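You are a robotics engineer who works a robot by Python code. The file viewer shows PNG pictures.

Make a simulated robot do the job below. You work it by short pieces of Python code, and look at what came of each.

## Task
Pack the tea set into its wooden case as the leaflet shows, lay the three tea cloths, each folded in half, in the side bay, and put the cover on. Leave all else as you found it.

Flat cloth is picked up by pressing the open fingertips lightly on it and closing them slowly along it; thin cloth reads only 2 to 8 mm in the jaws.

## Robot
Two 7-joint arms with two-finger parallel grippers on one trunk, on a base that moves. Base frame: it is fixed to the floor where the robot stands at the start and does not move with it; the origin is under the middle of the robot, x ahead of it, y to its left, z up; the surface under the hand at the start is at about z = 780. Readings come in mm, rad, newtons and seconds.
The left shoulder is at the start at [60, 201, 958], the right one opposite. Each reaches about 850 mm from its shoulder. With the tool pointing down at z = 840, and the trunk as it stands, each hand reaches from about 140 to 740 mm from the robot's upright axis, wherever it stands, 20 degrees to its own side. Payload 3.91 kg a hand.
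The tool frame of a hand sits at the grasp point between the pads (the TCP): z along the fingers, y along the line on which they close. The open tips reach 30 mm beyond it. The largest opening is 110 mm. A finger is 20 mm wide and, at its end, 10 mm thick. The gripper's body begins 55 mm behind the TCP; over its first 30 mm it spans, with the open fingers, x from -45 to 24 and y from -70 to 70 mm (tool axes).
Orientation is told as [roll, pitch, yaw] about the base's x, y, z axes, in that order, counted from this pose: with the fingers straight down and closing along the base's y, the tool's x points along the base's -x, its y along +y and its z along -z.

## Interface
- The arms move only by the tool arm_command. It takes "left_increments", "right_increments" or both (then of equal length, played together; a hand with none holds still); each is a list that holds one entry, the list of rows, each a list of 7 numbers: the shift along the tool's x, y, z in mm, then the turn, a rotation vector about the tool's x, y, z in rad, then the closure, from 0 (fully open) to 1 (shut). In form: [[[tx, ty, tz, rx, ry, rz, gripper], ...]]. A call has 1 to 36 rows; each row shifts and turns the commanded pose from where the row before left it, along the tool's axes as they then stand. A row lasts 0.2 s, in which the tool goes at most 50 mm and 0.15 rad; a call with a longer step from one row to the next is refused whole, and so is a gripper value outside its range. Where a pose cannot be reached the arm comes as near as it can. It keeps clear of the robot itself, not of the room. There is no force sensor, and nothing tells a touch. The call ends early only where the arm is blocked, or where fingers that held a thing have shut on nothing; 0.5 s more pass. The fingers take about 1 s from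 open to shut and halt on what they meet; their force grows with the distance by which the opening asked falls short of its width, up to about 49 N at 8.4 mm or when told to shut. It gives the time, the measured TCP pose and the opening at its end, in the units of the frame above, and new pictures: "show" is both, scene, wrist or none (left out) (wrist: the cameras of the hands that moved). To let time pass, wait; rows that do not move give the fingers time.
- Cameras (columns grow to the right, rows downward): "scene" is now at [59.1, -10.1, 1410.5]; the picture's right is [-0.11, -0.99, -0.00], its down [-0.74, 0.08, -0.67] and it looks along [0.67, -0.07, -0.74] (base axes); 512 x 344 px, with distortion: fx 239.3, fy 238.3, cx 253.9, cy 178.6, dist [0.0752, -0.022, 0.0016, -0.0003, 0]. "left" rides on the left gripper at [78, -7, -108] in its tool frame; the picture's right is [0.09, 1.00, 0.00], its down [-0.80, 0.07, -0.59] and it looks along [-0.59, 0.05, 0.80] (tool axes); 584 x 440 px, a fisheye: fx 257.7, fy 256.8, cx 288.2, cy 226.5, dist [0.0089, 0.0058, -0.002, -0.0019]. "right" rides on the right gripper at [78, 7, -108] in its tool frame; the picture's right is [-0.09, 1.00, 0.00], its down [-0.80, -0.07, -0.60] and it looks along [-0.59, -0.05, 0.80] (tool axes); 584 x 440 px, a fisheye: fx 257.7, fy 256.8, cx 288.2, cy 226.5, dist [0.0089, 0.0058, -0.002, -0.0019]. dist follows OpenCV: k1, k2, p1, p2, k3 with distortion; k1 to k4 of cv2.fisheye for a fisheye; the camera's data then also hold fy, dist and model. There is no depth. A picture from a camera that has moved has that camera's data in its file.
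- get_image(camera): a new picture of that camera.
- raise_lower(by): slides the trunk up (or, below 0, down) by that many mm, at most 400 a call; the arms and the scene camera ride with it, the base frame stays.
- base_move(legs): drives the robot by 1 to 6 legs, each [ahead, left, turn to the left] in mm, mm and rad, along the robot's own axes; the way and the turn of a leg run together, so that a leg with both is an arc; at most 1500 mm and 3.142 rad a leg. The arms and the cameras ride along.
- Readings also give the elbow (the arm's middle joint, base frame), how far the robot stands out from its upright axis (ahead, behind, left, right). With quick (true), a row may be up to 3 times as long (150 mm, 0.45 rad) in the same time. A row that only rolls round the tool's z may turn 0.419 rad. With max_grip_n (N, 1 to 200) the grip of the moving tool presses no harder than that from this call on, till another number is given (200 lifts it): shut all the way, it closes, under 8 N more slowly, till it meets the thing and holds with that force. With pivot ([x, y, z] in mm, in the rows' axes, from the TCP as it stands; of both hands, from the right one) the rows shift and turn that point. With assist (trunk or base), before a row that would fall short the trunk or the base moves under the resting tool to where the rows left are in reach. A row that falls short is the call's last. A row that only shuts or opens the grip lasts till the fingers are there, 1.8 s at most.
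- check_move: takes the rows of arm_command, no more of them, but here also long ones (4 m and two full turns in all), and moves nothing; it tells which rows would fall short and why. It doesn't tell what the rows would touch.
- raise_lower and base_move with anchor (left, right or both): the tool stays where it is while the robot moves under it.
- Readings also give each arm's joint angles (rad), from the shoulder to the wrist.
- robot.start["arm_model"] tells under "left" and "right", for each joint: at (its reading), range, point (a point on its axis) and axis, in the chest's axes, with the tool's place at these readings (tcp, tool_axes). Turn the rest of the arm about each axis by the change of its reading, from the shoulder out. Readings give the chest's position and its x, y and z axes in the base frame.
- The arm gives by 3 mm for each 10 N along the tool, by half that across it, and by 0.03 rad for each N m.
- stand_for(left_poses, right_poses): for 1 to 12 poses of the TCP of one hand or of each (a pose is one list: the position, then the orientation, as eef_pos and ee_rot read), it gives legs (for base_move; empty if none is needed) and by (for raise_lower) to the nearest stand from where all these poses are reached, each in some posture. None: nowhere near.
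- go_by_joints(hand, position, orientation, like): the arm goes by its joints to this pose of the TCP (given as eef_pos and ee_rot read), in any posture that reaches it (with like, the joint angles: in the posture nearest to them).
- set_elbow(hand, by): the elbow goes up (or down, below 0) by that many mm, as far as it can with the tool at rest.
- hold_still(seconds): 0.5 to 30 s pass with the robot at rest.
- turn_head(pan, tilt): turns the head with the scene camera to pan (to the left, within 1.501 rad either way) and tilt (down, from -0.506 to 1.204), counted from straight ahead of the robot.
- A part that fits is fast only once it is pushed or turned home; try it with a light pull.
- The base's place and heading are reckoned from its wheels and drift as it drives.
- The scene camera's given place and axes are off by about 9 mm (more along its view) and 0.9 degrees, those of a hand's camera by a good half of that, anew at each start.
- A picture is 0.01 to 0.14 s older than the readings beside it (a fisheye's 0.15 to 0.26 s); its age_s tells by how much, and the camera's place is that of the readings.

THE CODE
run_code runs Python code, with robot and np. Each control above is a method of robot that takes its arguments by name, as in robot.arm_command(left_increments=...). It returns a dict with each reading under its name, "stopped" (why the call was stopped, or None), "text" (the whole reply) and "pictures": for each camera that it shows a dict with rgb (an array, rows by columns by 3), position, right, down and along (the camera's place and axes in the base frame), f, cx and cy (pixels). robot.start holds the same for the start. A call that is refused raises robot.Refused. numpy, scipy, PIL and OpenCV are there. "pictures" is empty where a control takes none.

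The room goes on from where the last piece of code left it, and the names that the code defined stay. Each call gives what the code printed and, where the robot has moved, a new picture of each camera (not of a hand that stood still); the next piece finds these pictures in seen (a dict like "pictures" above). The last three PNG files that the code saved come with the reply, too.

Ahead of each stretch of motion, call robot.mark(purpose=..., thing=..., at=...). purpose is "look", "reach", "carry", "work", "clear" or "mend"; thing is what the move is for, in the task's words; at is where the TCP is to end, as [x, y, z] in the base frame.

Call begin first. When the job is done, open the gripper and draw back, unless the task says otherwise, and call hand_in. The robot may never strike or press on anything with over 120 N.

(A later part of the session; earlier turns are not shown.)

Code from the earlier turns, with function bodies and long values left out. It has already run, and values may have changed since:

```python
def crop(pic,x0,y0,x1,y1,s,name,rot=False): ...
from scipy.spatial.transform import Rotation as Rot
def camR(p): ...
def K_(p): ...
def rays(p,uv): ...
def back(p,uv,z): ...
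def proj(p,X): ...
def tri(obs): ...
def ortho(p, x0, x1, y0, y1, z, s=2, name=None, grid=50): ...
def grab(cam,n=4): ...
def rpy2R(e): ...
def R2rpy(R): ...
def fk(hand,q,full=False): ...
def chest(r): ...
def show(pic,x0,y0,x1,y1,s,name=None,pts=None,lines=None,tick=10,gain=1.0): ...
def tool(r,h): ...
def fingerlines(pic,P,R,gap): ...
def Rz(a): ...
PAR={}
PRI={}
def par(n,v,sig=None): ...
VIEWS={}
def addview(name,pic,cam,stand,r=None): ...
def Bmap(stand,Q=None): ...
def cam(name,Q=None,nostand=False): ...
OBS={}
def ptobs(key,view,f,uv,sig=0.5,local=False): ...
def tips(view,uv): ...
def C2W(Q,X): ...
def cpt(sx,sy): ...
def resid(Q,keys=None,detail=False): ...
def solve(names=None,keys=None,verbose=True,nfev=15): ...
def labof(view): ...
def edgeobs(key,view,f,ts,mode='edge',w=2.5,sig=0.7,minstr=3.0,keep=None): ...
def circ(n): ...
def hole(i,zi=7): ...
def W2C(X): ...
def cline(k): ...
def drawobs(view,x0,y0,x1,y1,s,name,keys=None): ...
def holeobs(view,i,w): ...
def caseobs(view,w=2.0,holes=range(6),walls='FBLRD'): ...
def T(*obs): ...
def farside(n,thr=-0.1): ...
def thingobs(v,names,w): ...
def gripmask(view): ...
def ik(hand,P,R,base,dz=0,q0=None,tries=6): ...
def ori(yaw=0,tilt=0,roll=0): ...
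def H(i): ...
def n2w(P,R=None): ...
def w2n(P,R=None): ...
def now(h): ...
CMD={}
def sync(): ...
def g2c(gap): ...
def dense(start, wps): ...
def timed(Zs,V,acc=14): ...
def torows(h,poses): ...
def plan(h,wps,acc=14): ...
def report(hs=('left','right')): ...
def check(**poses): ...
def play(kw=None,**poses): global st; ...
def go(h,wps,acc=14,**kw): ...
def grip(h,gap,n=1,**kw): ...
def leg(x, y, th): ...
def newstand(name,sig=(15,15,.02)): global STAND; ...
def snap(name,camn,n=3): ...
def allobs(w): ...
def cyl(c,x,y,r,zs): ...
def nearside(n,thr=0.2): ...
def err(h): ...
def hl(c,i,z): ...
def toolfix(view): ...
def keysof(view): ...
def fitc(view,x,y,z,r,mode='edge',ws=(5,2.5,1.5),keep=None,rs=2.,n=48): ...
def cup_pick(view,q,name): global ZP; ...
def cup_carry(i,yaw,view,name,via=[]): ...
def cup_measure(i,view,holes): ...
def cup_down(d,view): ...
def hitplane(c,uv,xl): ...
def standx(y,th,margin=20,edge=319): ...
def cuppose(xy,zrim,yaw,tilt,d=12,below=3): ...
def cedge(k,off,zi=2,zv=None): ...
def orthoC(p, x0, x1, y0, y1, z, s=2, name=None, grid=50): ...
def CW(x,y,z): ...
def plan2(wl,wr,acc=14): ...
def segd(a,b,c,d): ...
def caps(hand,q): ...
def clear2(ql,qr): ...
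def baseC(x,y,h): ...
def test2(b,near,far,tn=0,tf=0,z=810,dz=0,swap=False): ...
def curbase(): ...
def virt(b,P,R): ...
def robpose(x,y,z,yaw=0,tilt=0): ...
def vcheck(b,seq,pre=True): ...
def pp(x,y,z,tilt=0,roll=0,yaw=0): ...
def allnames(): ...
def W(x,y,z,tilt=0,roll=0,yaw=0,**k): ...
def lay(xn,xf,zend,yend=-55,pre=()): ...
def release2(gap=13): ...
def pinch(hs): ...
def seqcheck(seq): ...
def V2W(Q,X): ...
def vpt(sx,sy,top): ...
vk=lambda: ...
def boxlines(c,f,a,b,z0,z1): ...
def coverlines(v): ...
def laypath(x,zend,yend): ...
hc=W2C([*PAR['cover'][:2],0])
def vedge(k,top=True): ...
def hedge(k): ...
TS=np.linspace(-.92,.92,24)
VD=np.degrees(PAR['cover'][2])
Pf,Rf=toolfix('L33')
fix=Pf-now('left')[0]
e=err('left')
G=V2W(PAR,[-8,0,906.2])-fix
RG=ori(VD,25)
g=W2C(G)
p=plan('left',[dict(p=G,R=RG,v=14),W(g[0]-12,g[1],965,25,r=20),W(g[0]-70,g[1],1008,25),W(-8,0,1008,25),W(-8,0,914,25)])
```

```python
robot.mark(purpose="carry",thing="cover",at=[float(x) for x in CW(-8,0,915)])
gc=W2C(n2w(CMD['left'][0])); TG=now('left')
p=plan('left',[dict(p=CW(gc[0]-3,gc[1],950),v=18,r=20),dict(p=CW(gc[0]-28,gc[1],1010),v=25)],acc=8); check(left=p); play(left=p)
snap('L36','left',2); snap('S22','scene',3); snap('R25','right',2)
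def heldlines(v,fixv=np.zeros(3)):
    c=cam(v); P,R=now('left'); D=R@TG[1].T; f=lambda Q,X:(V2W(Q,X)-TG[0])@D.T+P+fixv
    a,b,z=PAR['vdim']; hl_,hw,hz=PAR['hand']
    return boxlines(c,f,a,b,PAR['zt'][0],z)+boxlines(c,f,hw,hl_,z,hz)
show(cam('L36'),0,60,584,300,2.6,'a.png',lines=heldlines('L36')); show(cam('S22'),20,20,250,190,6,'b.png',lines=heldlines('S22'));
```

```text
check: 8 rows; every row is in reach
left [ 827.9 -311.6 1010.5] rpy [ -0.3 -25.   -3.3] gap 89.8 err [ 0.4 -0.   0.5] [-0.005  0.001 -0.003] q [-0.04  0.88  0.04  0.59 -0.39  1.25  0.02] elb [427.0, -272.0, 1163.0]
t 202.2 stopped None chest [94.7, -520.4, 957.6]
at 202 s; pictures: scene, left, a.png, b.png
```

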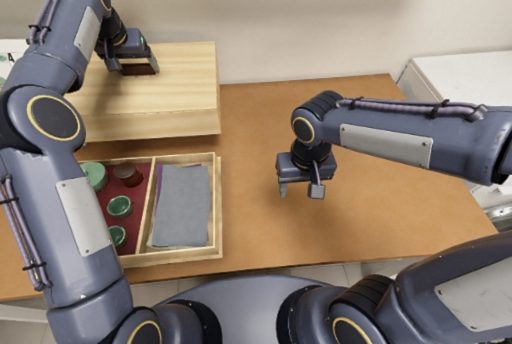

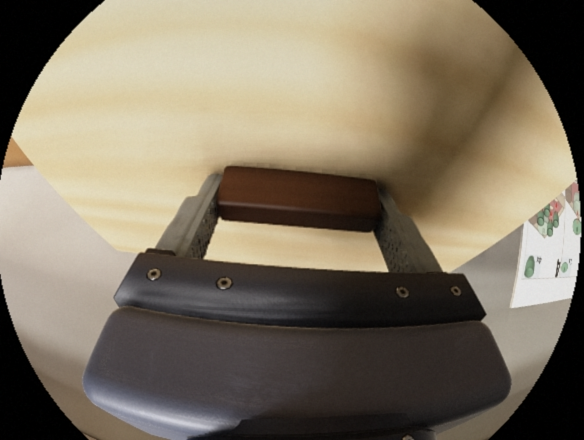

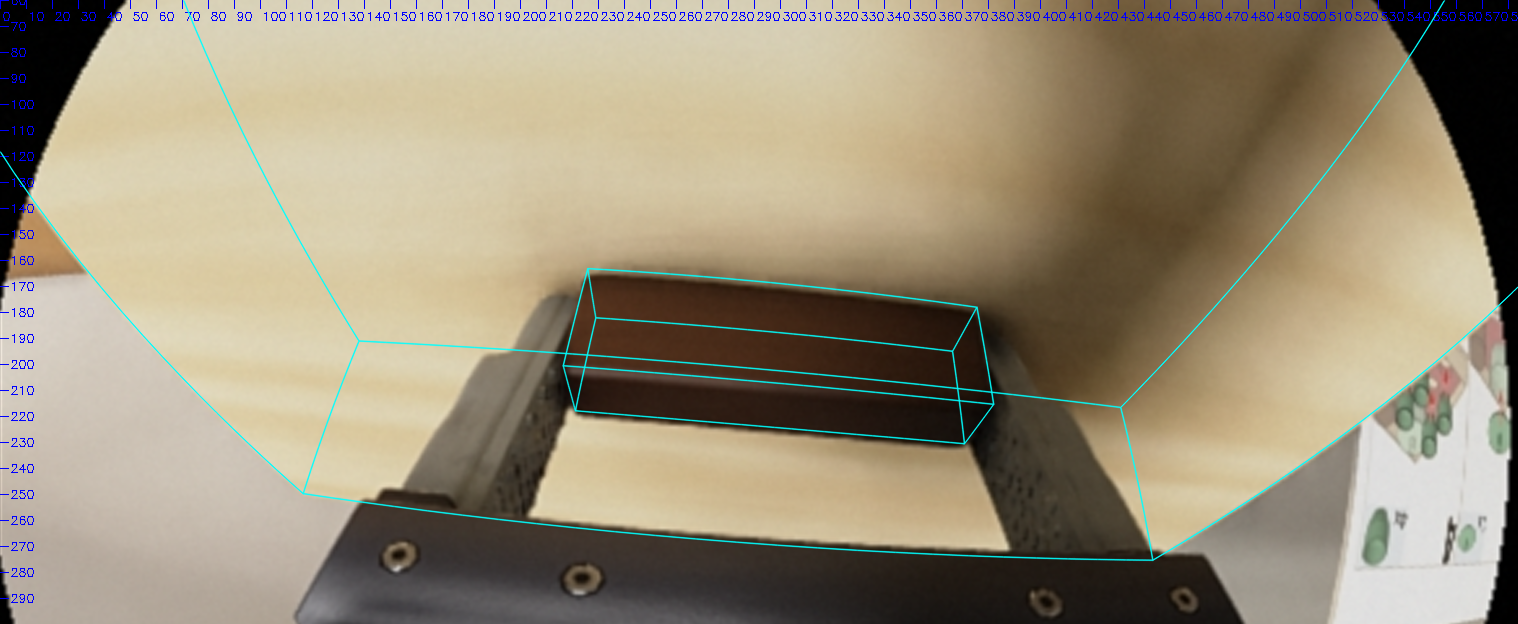

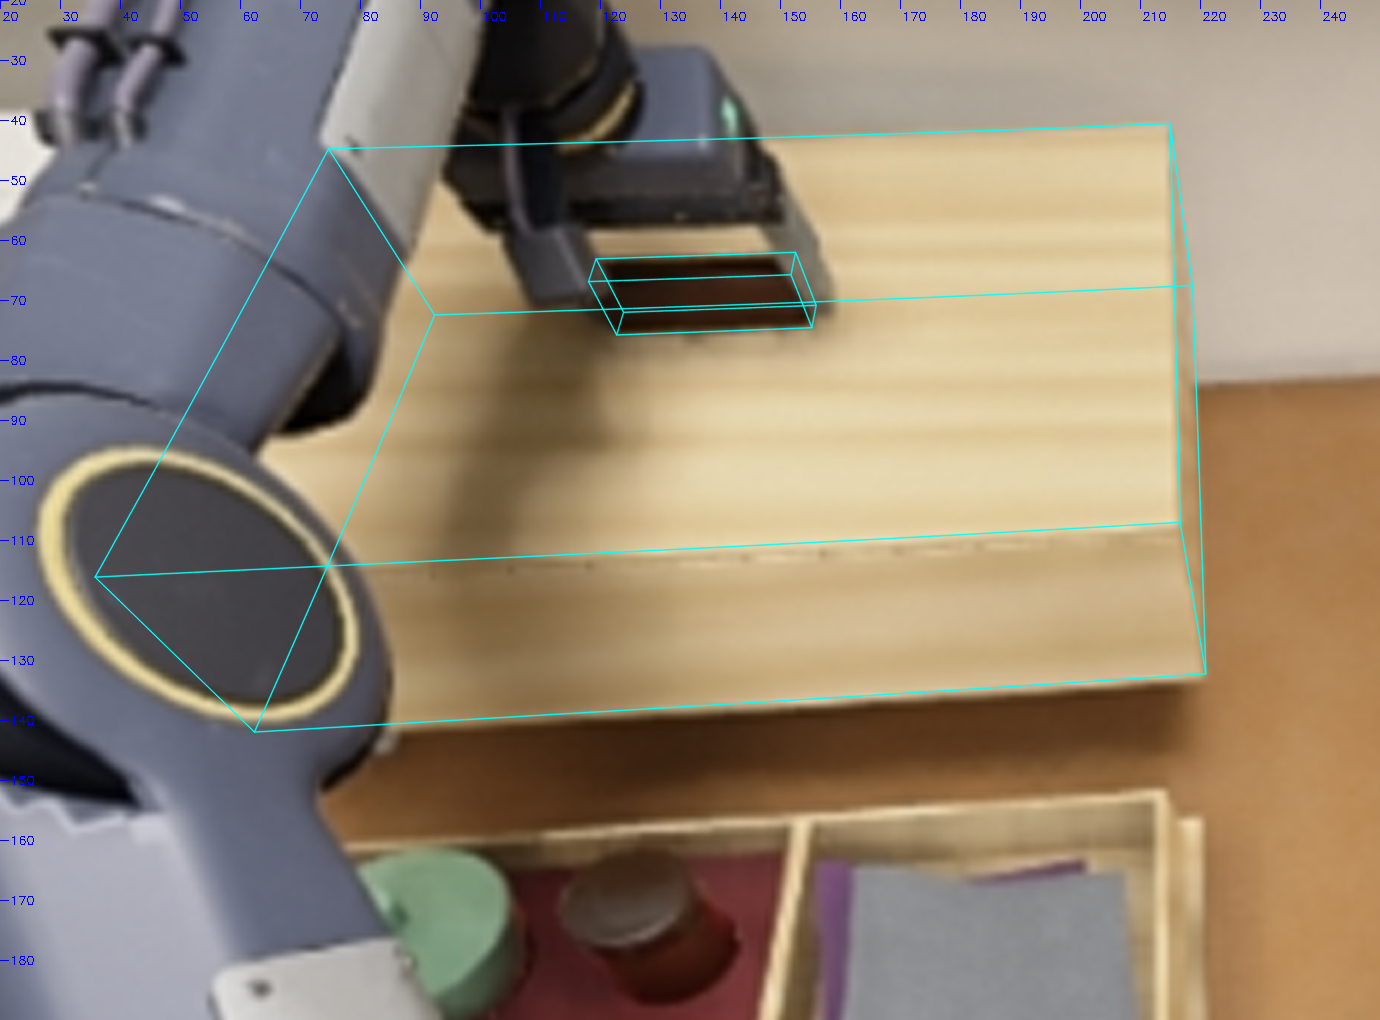

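```python
D=Rz(PAR['case'][2]-PAR['cover'][2]); off=D@(TG[0]-[*PAR['cover'][:2],0])
PT=np.array([*PAR['case'][:2],0])+off; RT=D@TG[1]; print(W2C(PT),np.degrees(R2rpy(RT)))
pc=W2C(PT); zup=1010
p=plan('left',[dict(p=CW(90,gc[1],zup),v=40,r=60),dict(p=CW(pc[0],pc[1],zup),R=RT,v=30,r=14),dict(p=CW(pc[0],pc[1],PT[2]+62),v=14)],acc=8); check(left=p); play(left=p)
snap('L37','left',2); snap('S23','scene',4); snap('R26','right',4)
def platelines(v):
    c=cam(v); a,b=PAR['cdim'][:2]+2.5; return boxlines(c,C2W,a,b,787.5,PAR['cdim'][2])
show(cam('R26'),400,0,584,290,5,'a.png',lines=heldlines('R26')+platelines('R26')); show(cam('S23'),0,110,250,300,6,'b.png',lines=heldlines('S23')+platelines('S23'))
show(cam('R26'),400,0,584,290,5,'c.png');
```

```text
[ -7.19372941  -0.8347726  906.8       ] [ -0.17188734 -24.80907253  -3.48585442]
check: 16 rows; every row is in reach
left [ 494.6 -277.4  968.9] rpy [ -0.3 -24.6  -3.3] gap 89.8 err [0.5 0.4 0.1] [-0.002  0.004  0.003] q [-0.   -0.14  0.    2.12 -0.46  0.76  0.19] elb [121.0, -205.0, 1272.0]
t 205.8 stopped None chest [93.6, -520.2, 957.3]
at 206 s; pictures: scene, left, a.png, b.png, c.png
```

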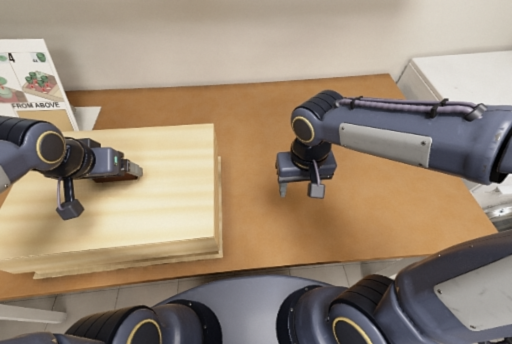

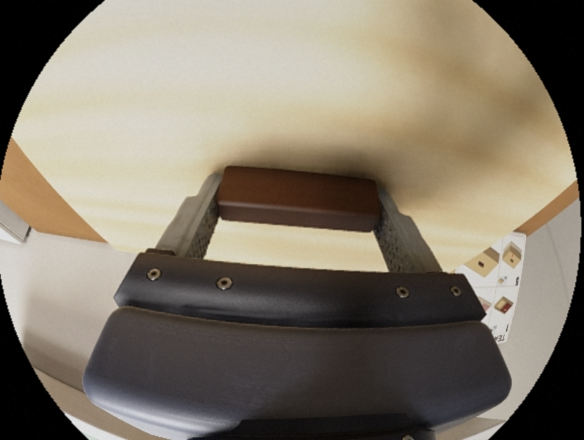

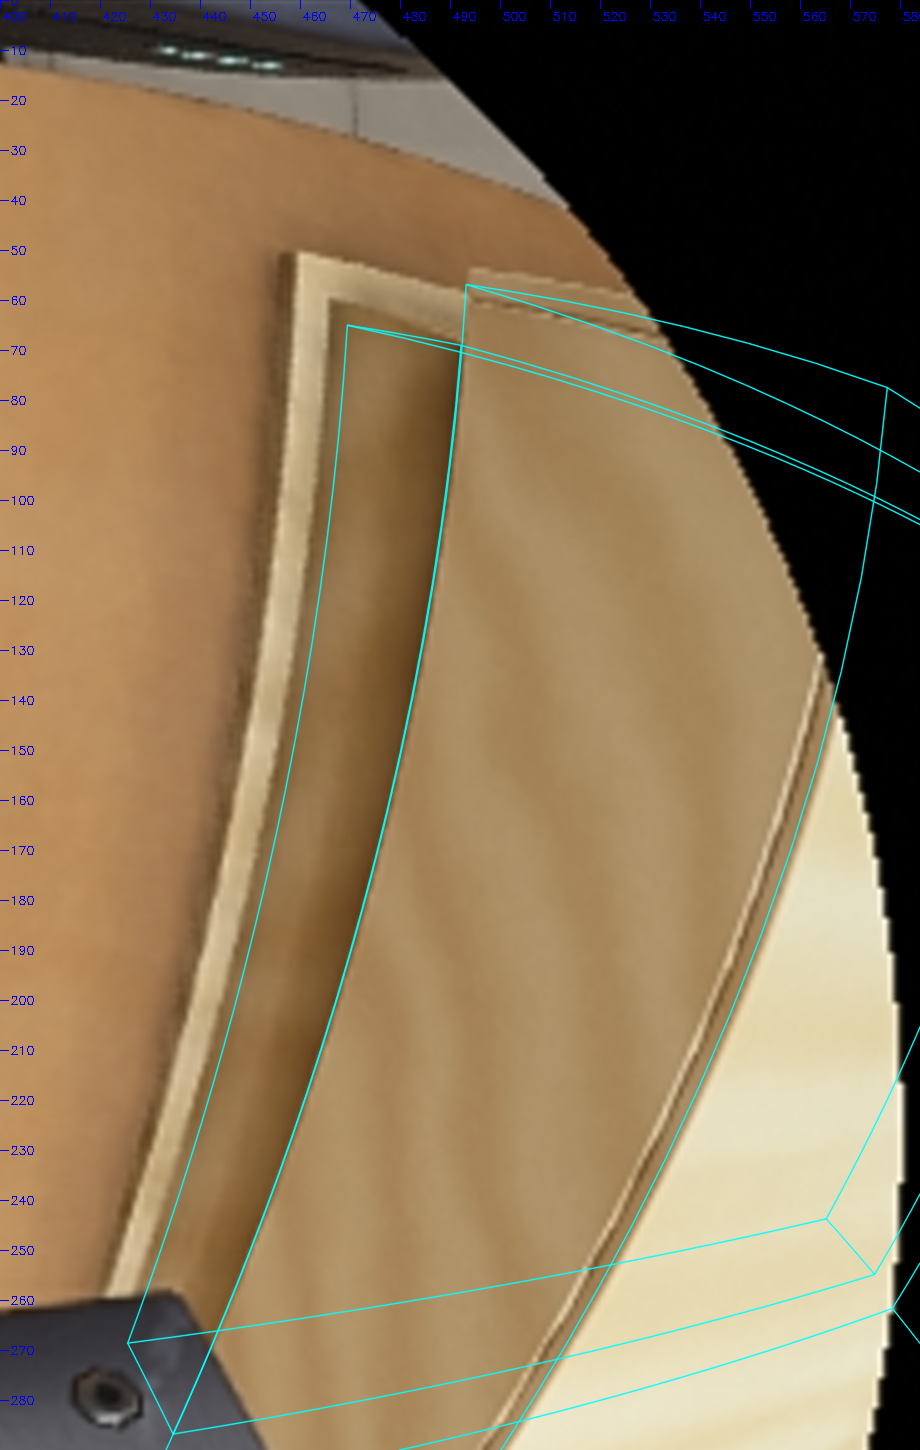

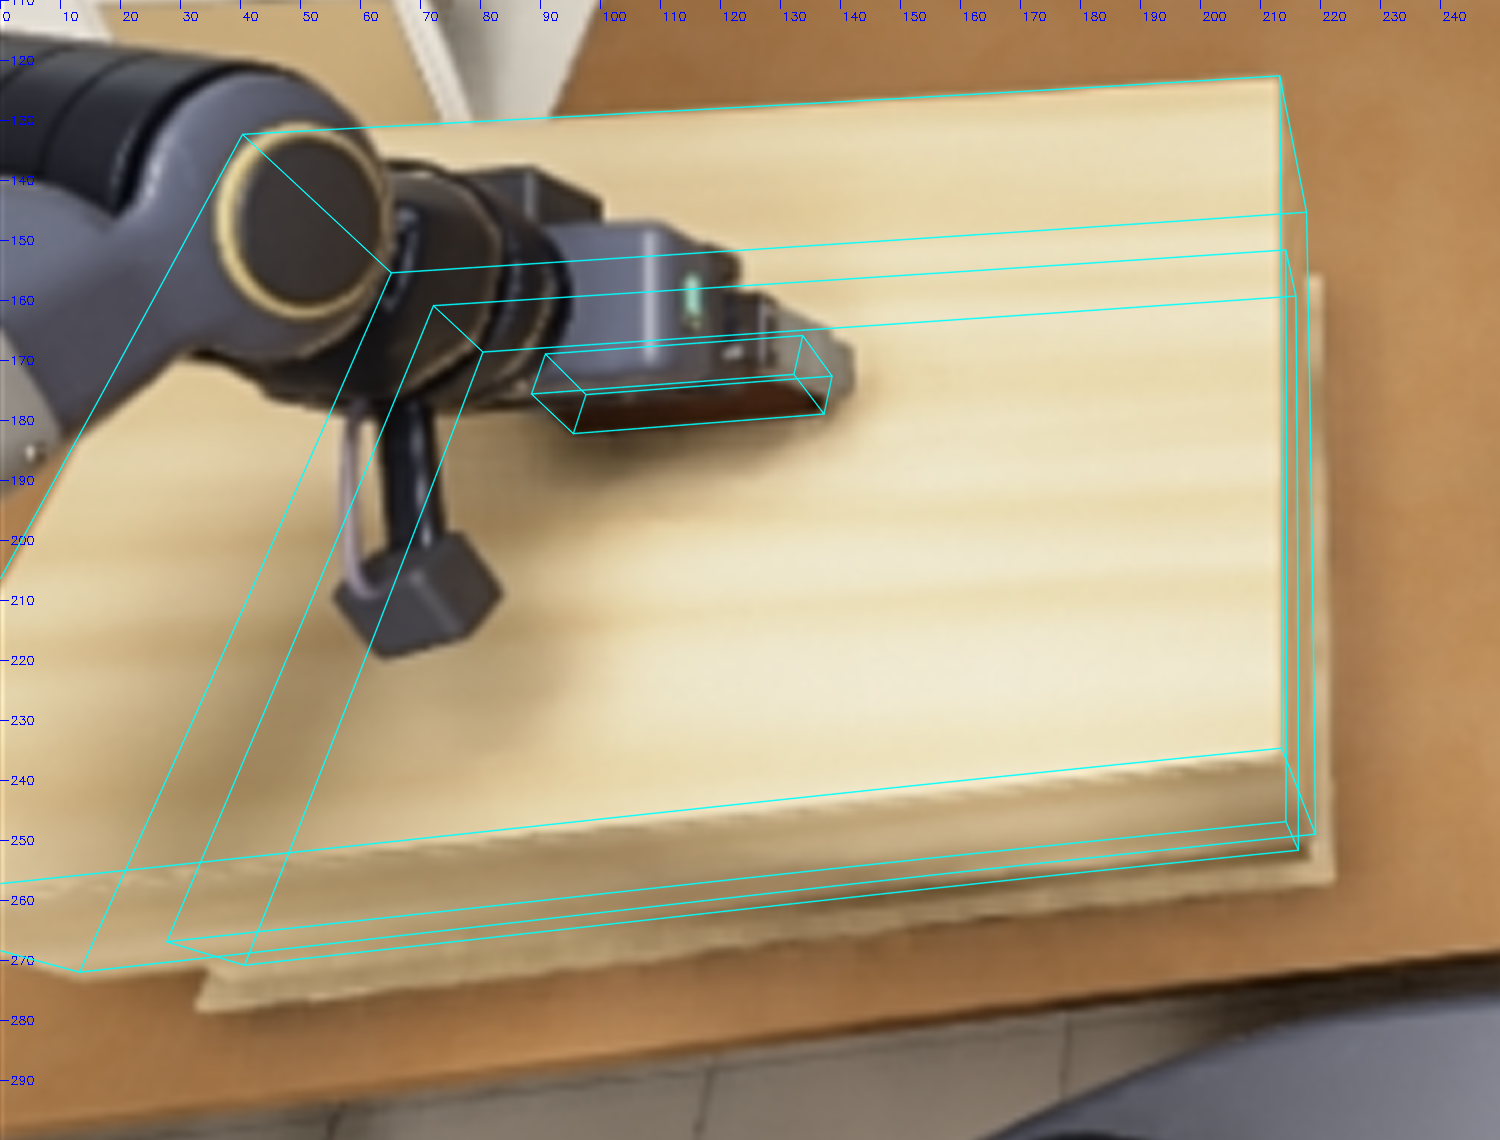

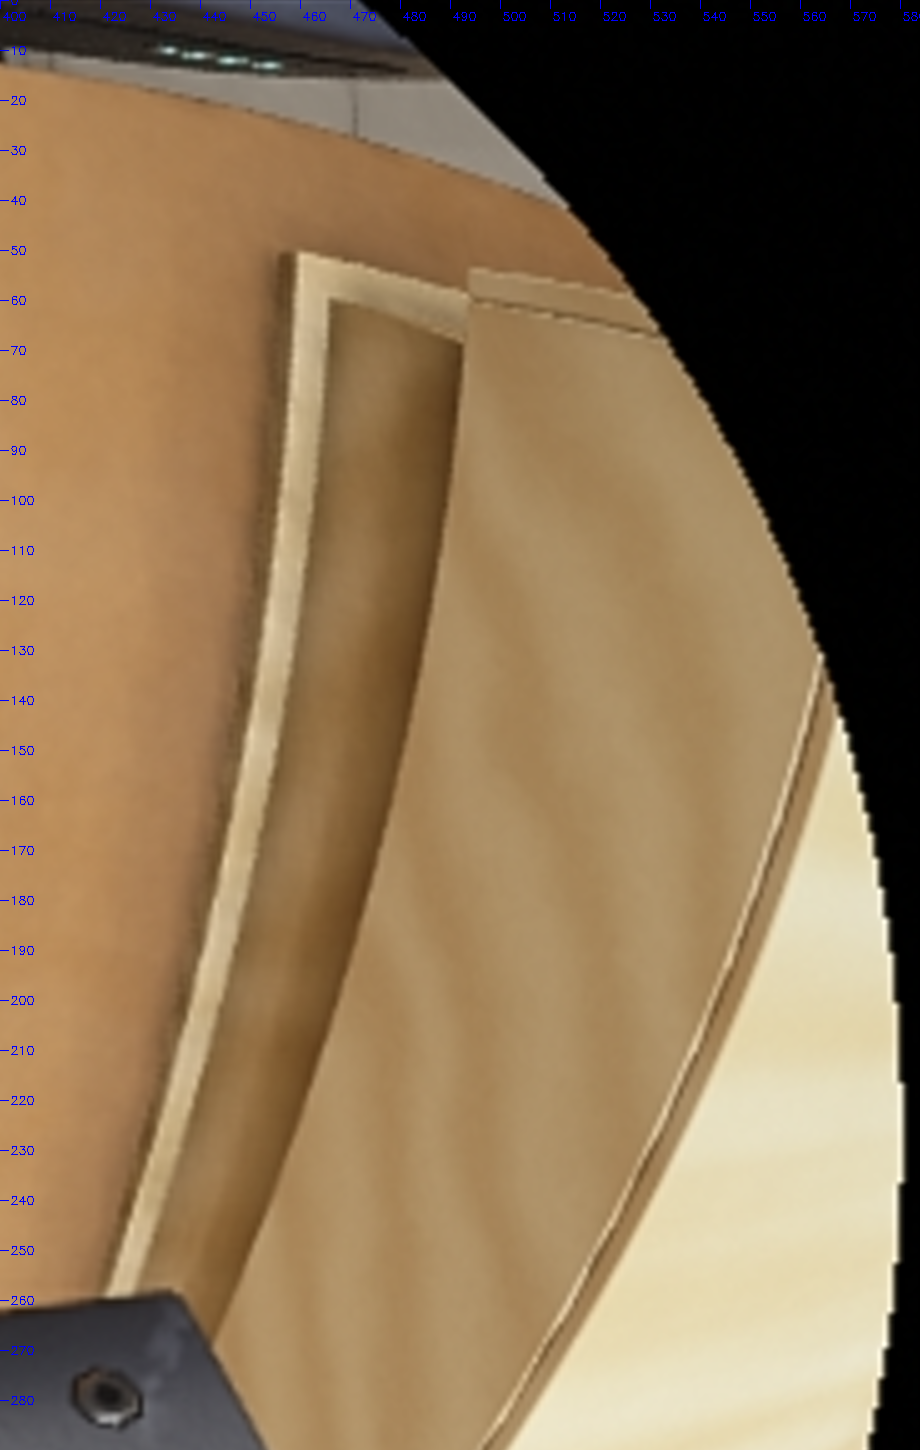

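```python
par('plate',[163,218,787.7],[3,3,1])
def ppt(sx,sy): return lambda Q:C2W(Q,[[sx*Q['plate'][0],sy*Q['plate'][1],Q['plate'][2]]])
for v,sx,sy,uv in[('R26',-1,-1,(459.3,50.3)),('R24',-1,-1,(459.5,50.0)),('L31',-1,-1,(396.5,78.5)),('L0',-1,1,(114.5,48.9)),('R0',-1,-1,(268.7,107.9)),('R1',-1,-1,(320.2,51.3)),('R22',1,-1,(368,181.7)),('R6',-1,1,(422,92.5))]:
    ptobs(f'{v}p{sx}{sy}',v,ppt(sx,sy),uv,0.7)
def pedge(k):
    def f(Q,t):
        a,b,z=Q['plate']; o=np.ones(len(t)); return C2W(Q,np.stack({'F':(-a*o,b*t,z*o),'R':(a*t,-b*o,z*o)}[k],1))
    return f
edgeobs('R26pR','R26',pedge('R'),TS,'edge',2); edgeobs('S23pR','S23',pedge('R'),TS[::2],'edge',2)
PAR['v_R26']=PAR['v_R24'].copy(); PAR['v_S23']=PAR['v_S21'].copy(); PRI['v_R26']=(PAR['v_R24'].copy(),np.array([.5,.5,.5,.001,.001,.001]))
solve(['plate','v_R26'],[k for k in OBS if k[len(OBS[k]['view'])]=='p'])
print({k:np.round(v,1) for k,v in resid(PAR,[k for k in OBS if k[len(OBS[k]['view'])]=='p' and OBS[k]['n'] is None],True).items()})
P,R=now('left'); zb=PAR['zt'][0]+P[2]-TG[0][2]; print('bottom z',zb)
for z in(zb,zb-2): print('corner',W2C(back(cam('R26'),np.array([493.6,53.6]),z)),'right edge',np.round(W2C(back(cam('R26'),[(491.5,80),(486,125),(474.5,180),(461,225),(444,264)],z)),1).tolist())
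print('top right edge',np.round(W2C(back(cam('R26'),[(566.5,141),(552,190),(530,238),(500.5,288)],zb+93.7)),1).tolist())
show(cam('S23'),0,225,250,290,6,'b.png',gain=1.0); show(cam('S23'),190,110,240,270,6,'a.png');
```

```text
cost 9.2 n 58
plate [163.1 218.  785.7] +- [0.3 0.3 0.4]
{'R26p-1-1': array([0. , 0.2]), 'R24p-1-1': array([0.5, 0.8]), 'L31p-1-1': array([0.2, 0.4]), 'L0p-11': array([0.1, 0. ]), 'R0p-1-1': array([-0.1, -0.3]), 'R1p-1-1': array([-0.4, -1.3]), 'R22p1-1': array([-1.9,  0.8]), 'R6p-11': array([-0.2,  0.2])}
bottom z 840.7863063245452
corner [-163.38949943 -216.71359506  840.78630632] right edge [[-138.0, -216.9, 840.8], [-93.8, -216.0, 840.8], [-34.2, -214.9, 840.8], [23.7, -214.3, 840.8], [85.6, -217.9, 840.8]]
corner [-163.62169656 -214.91403561  838.78630632] right edge [[-137.9, -215.1, 838.8], [-93.3, -214.2, 838.8], [-33.2, -213.1, 838.8], [25.3, -212.5, 838.8], [87.8, -216.1, 838.8]]
top right edge [[-114.3, -216.2, 934.5], [-76.1, -214.8, 934.5], [-32.1, -216.3, 934.5], [26.8, -218.1, 934.5]]
at 206 s; pictures: b.png, a.png
```

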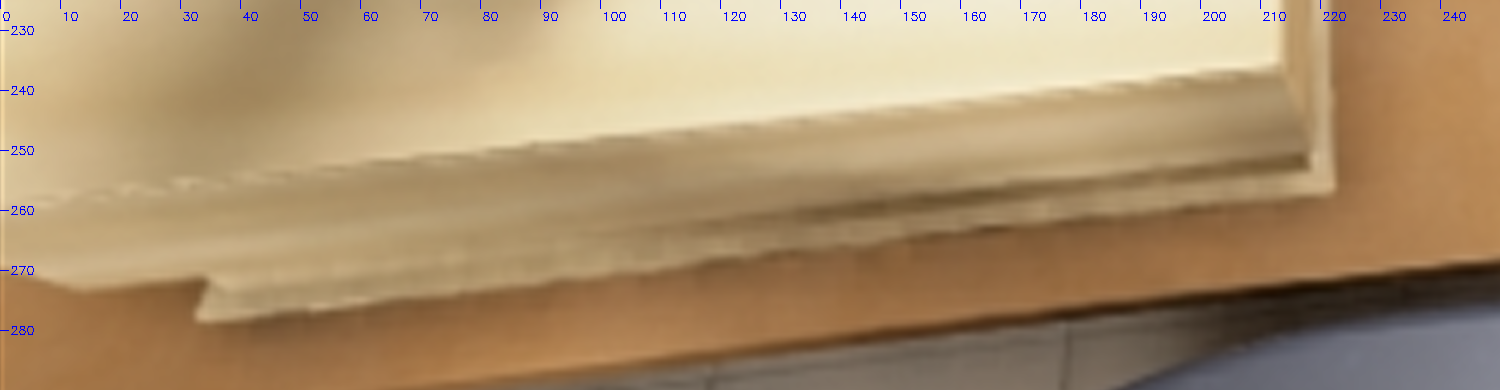

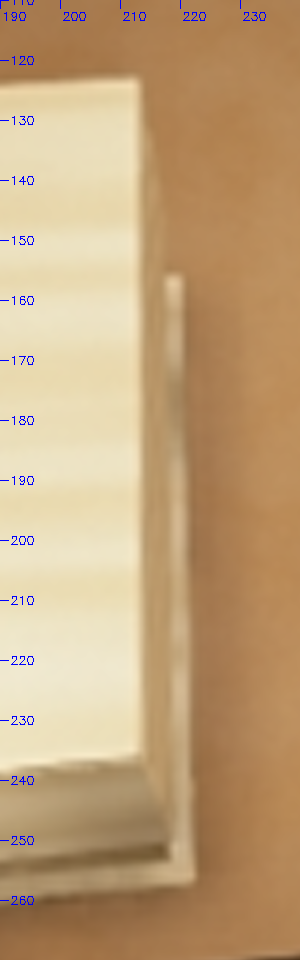

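```python
Pc,Rc=n2w(*CMD['left']); t=W2C(Pc); Rn=Rot.from_rotvec([0.001,-0.003,-0.002]).as_matrix()@Rc
go('left',[dict(p=CW(t[0]-.2,t[1]-.9,955),R=Rn,v=10,r=4),dict(p=CW(t[0]-.2,t[1]-.9,912.5),v=9)])
print('dz',now('left')[0][2]-TG[0][2])
snap('S24','scene',3); snap('R27','right',3)
show(cam('R27'),400,0,584,290,4,'a.png'); show(cam('S24'),0,130,250,300,6,'b.png');
```

```text
left [ 494.4 -278.6  917.2] rpy [ -0.1 -25.1  -3.4] gap 89.8 err [0.6 0.1 4.7] [-0.    -0.002  0.004] q [ 0.04 -0.06 -0.03  2.23 -0.56  0.56  0.26] elb [150.0, -207.0, 1275.0]
t 207.5 stopped None chest [93.0, -520.6, 957.6]
dz 10.400000000000091
at 208 s; pictures: scene, left, a.png, b.png
```

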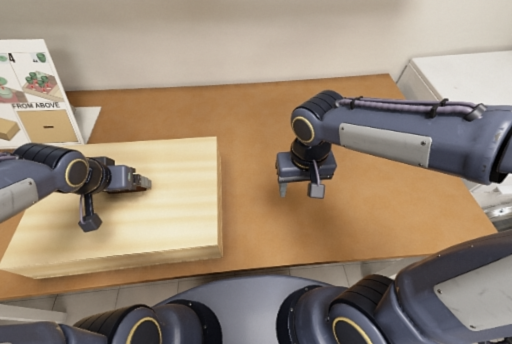

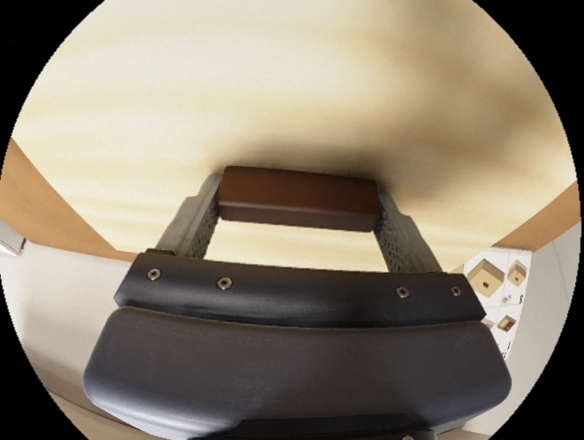

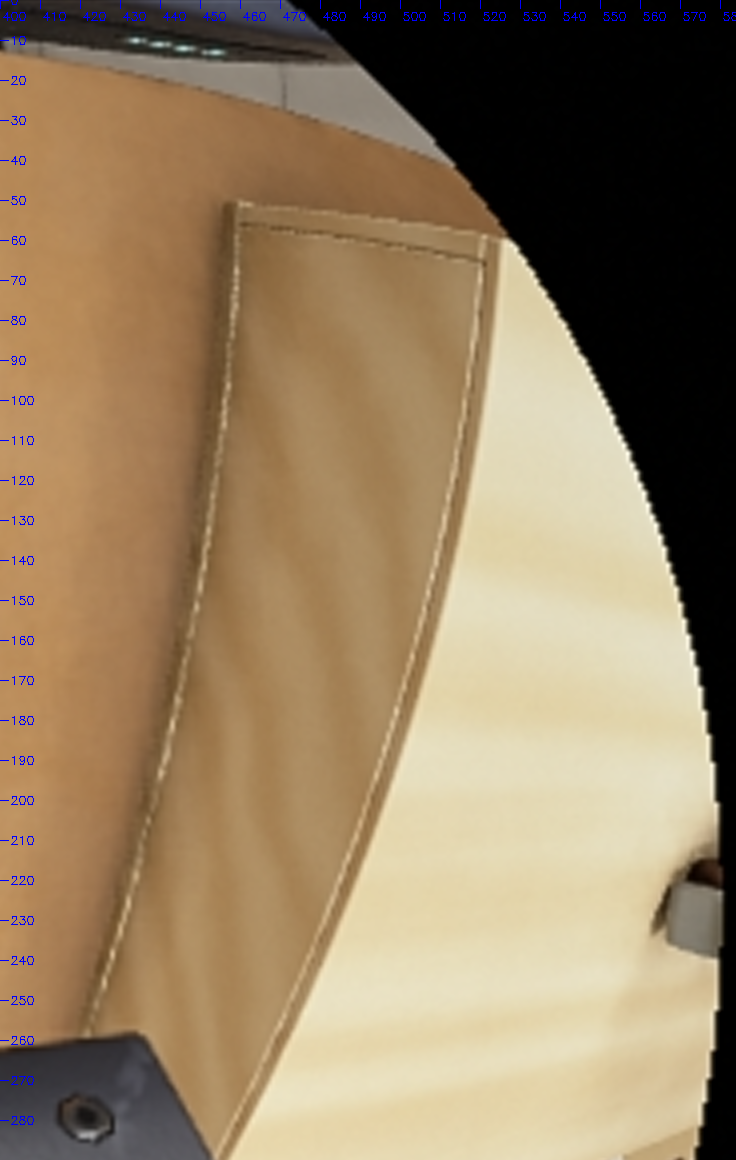

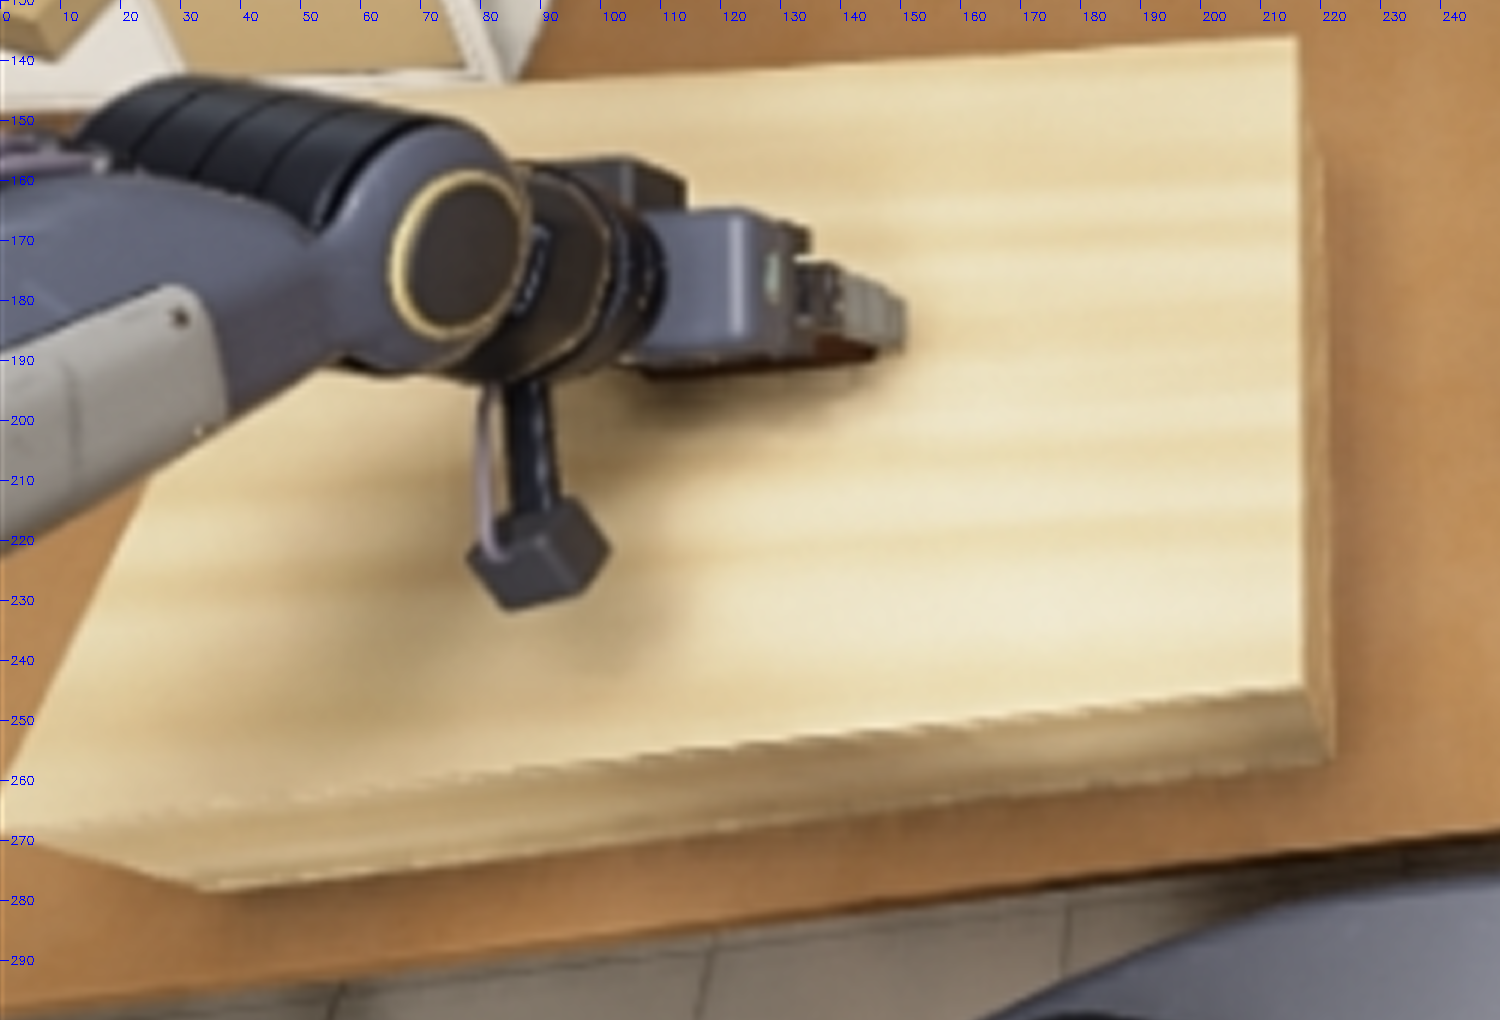

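```python
P,R=n2w(*CMD['left'])
robot.mark(purpose="clear",thing="cover",at=[float(x) for x in CW(-30,-10,1040)])
play(dict(max_grip_n=200),left=[(P+[0,0,dz],R,0.) for dz in(3,4.2,4.5)])
p=plan('left',[dict(p=P+[-12,0,60],v=25,r=30),W(-30,-10,1040,5)]); check(left=p); play(left=p)
snap('S25','scene',3); snap('R28','right',3); snap('L38','left',2)
crop(VIEWS['S25']['pic'],0,0,512,344,3,'a.png'); show(cam('R28'),400,0,584,290,4,'b.png')
print('leaflet corner then/now',back(cam('L7'),np.array([224.5,238]),780),back(cam('S25'),np.array([82.5,143.7]),780))
```

```text
left [ 494.2 -278.4  917.3] rpy [ -0.1 -25.1  -3.9] gap 109.8 err [0.4 0.3 0.3] [-0.    -0.002 -0.005] q [ 0.04 -0.06 -0.03  2.23 -0.55  0.56  0.25] elb [149.0, -207.0, 1275.0]
t 208.4 stopped None chest [93.4, -520.3, 957.2]
check: 8 rows; every row is in reach
left [ 470.3 -284.9 1039.8] rpy [-0.2 -5.3 -3.3] gap 109.8 err [-0.5  0.7 -0.2] [-0.003 -0.006  0.002] q [-0.05 -0.07  0.08  1.79 -0.36  1.38  0.18] elb [145.0, -205.0, 1274.0]
t 210.5 stopped None chest [93.3, -520.3, 957.3]
leaflet corner then/now [767.00977854 -69.67093331 780.        ] [774.4435674  -60.05323712 780.        ]
at 210 s; pictures: scene, left, a.png, b.png
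```

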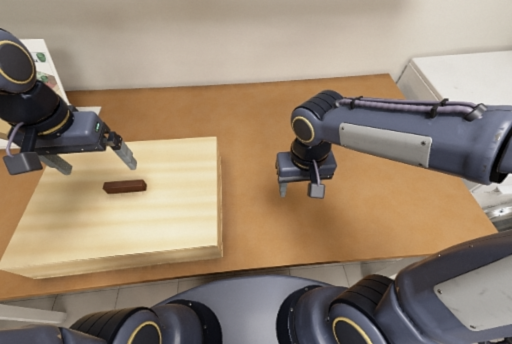

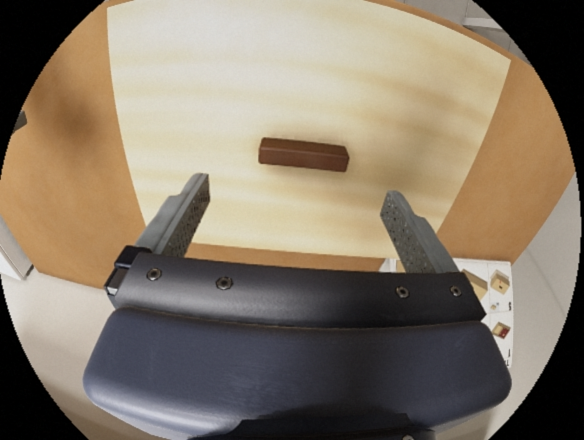

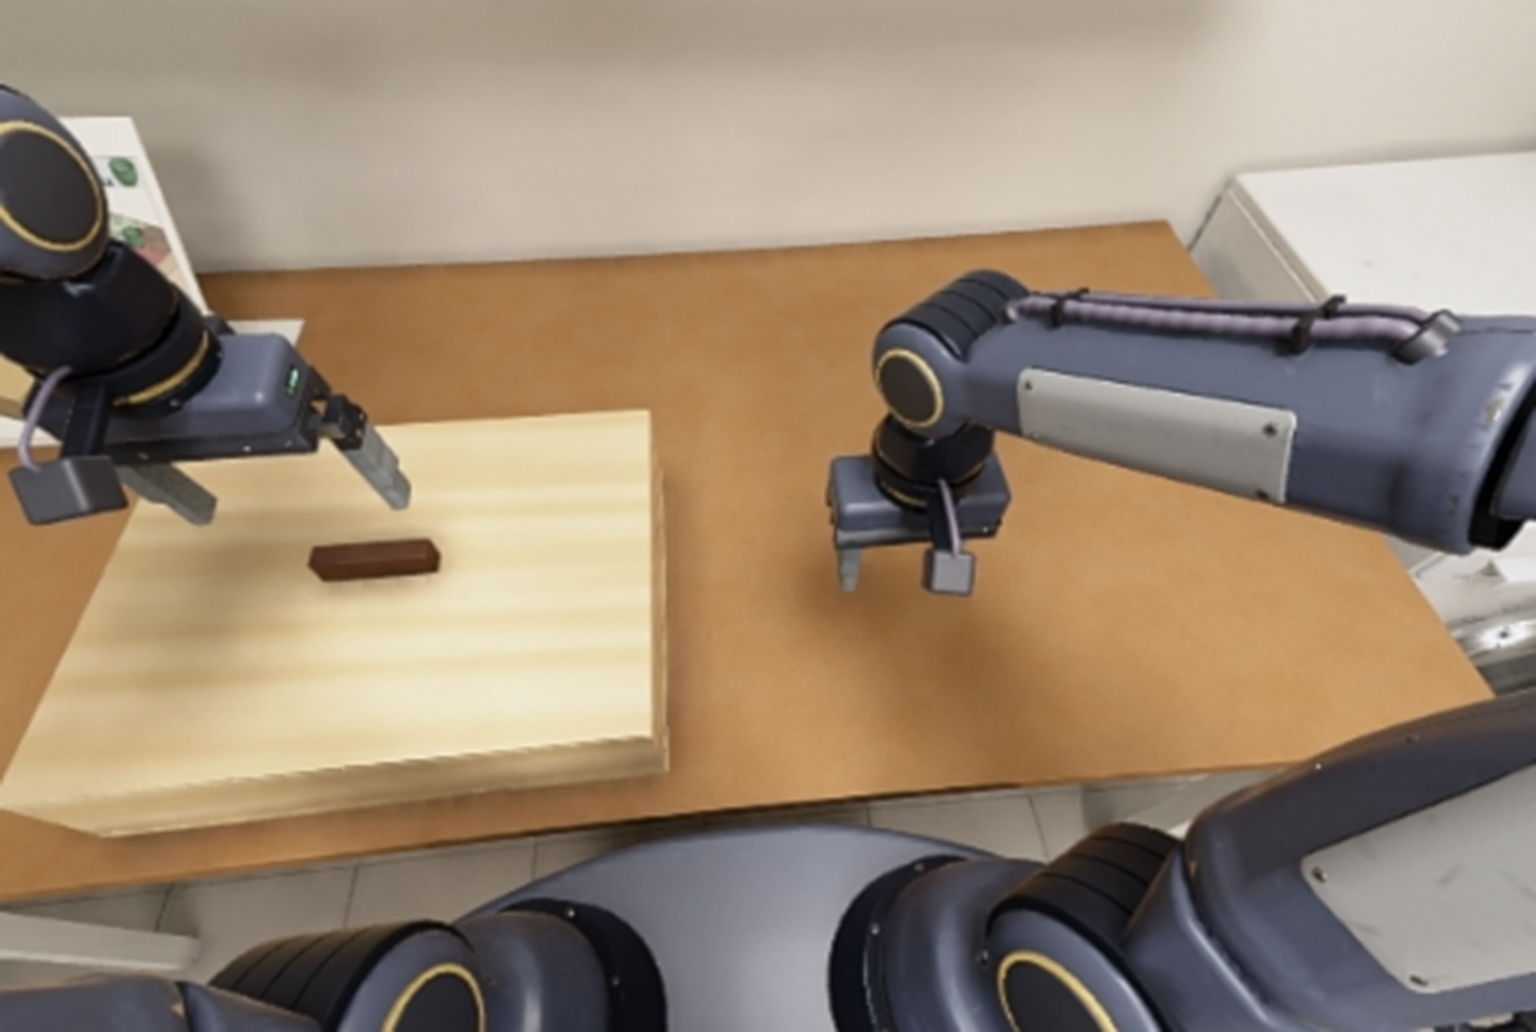

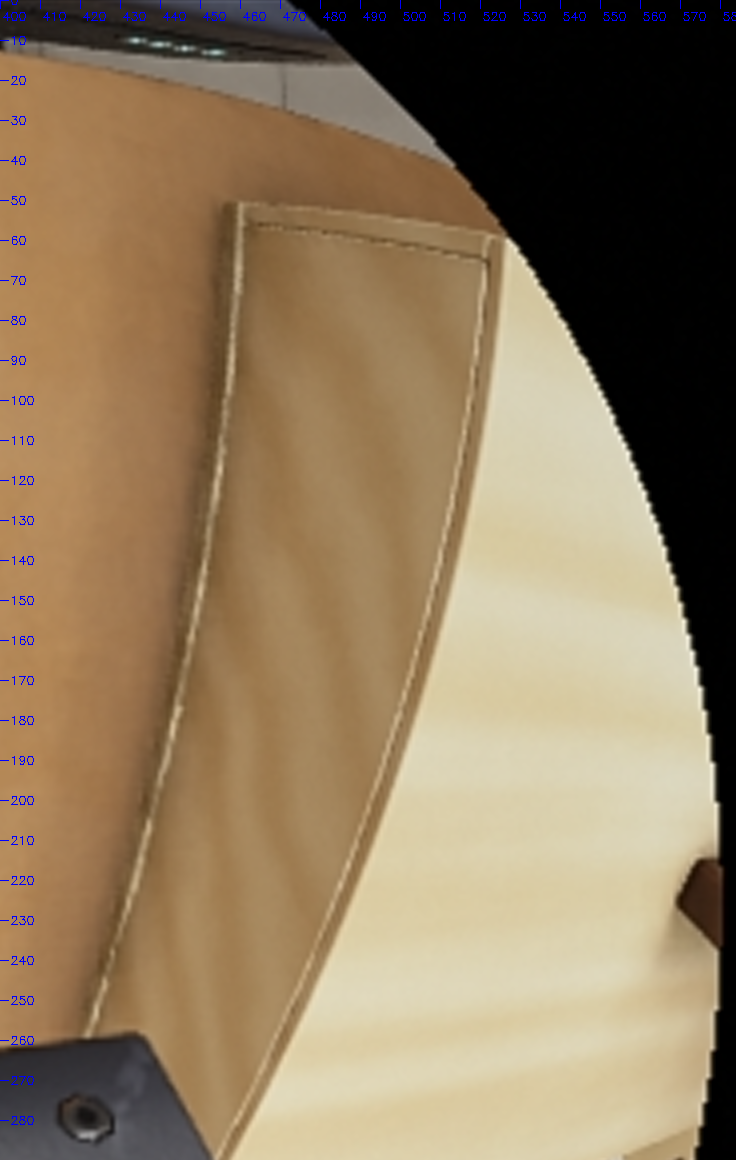

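Request:
hand_in()

```text
Handed in.
```

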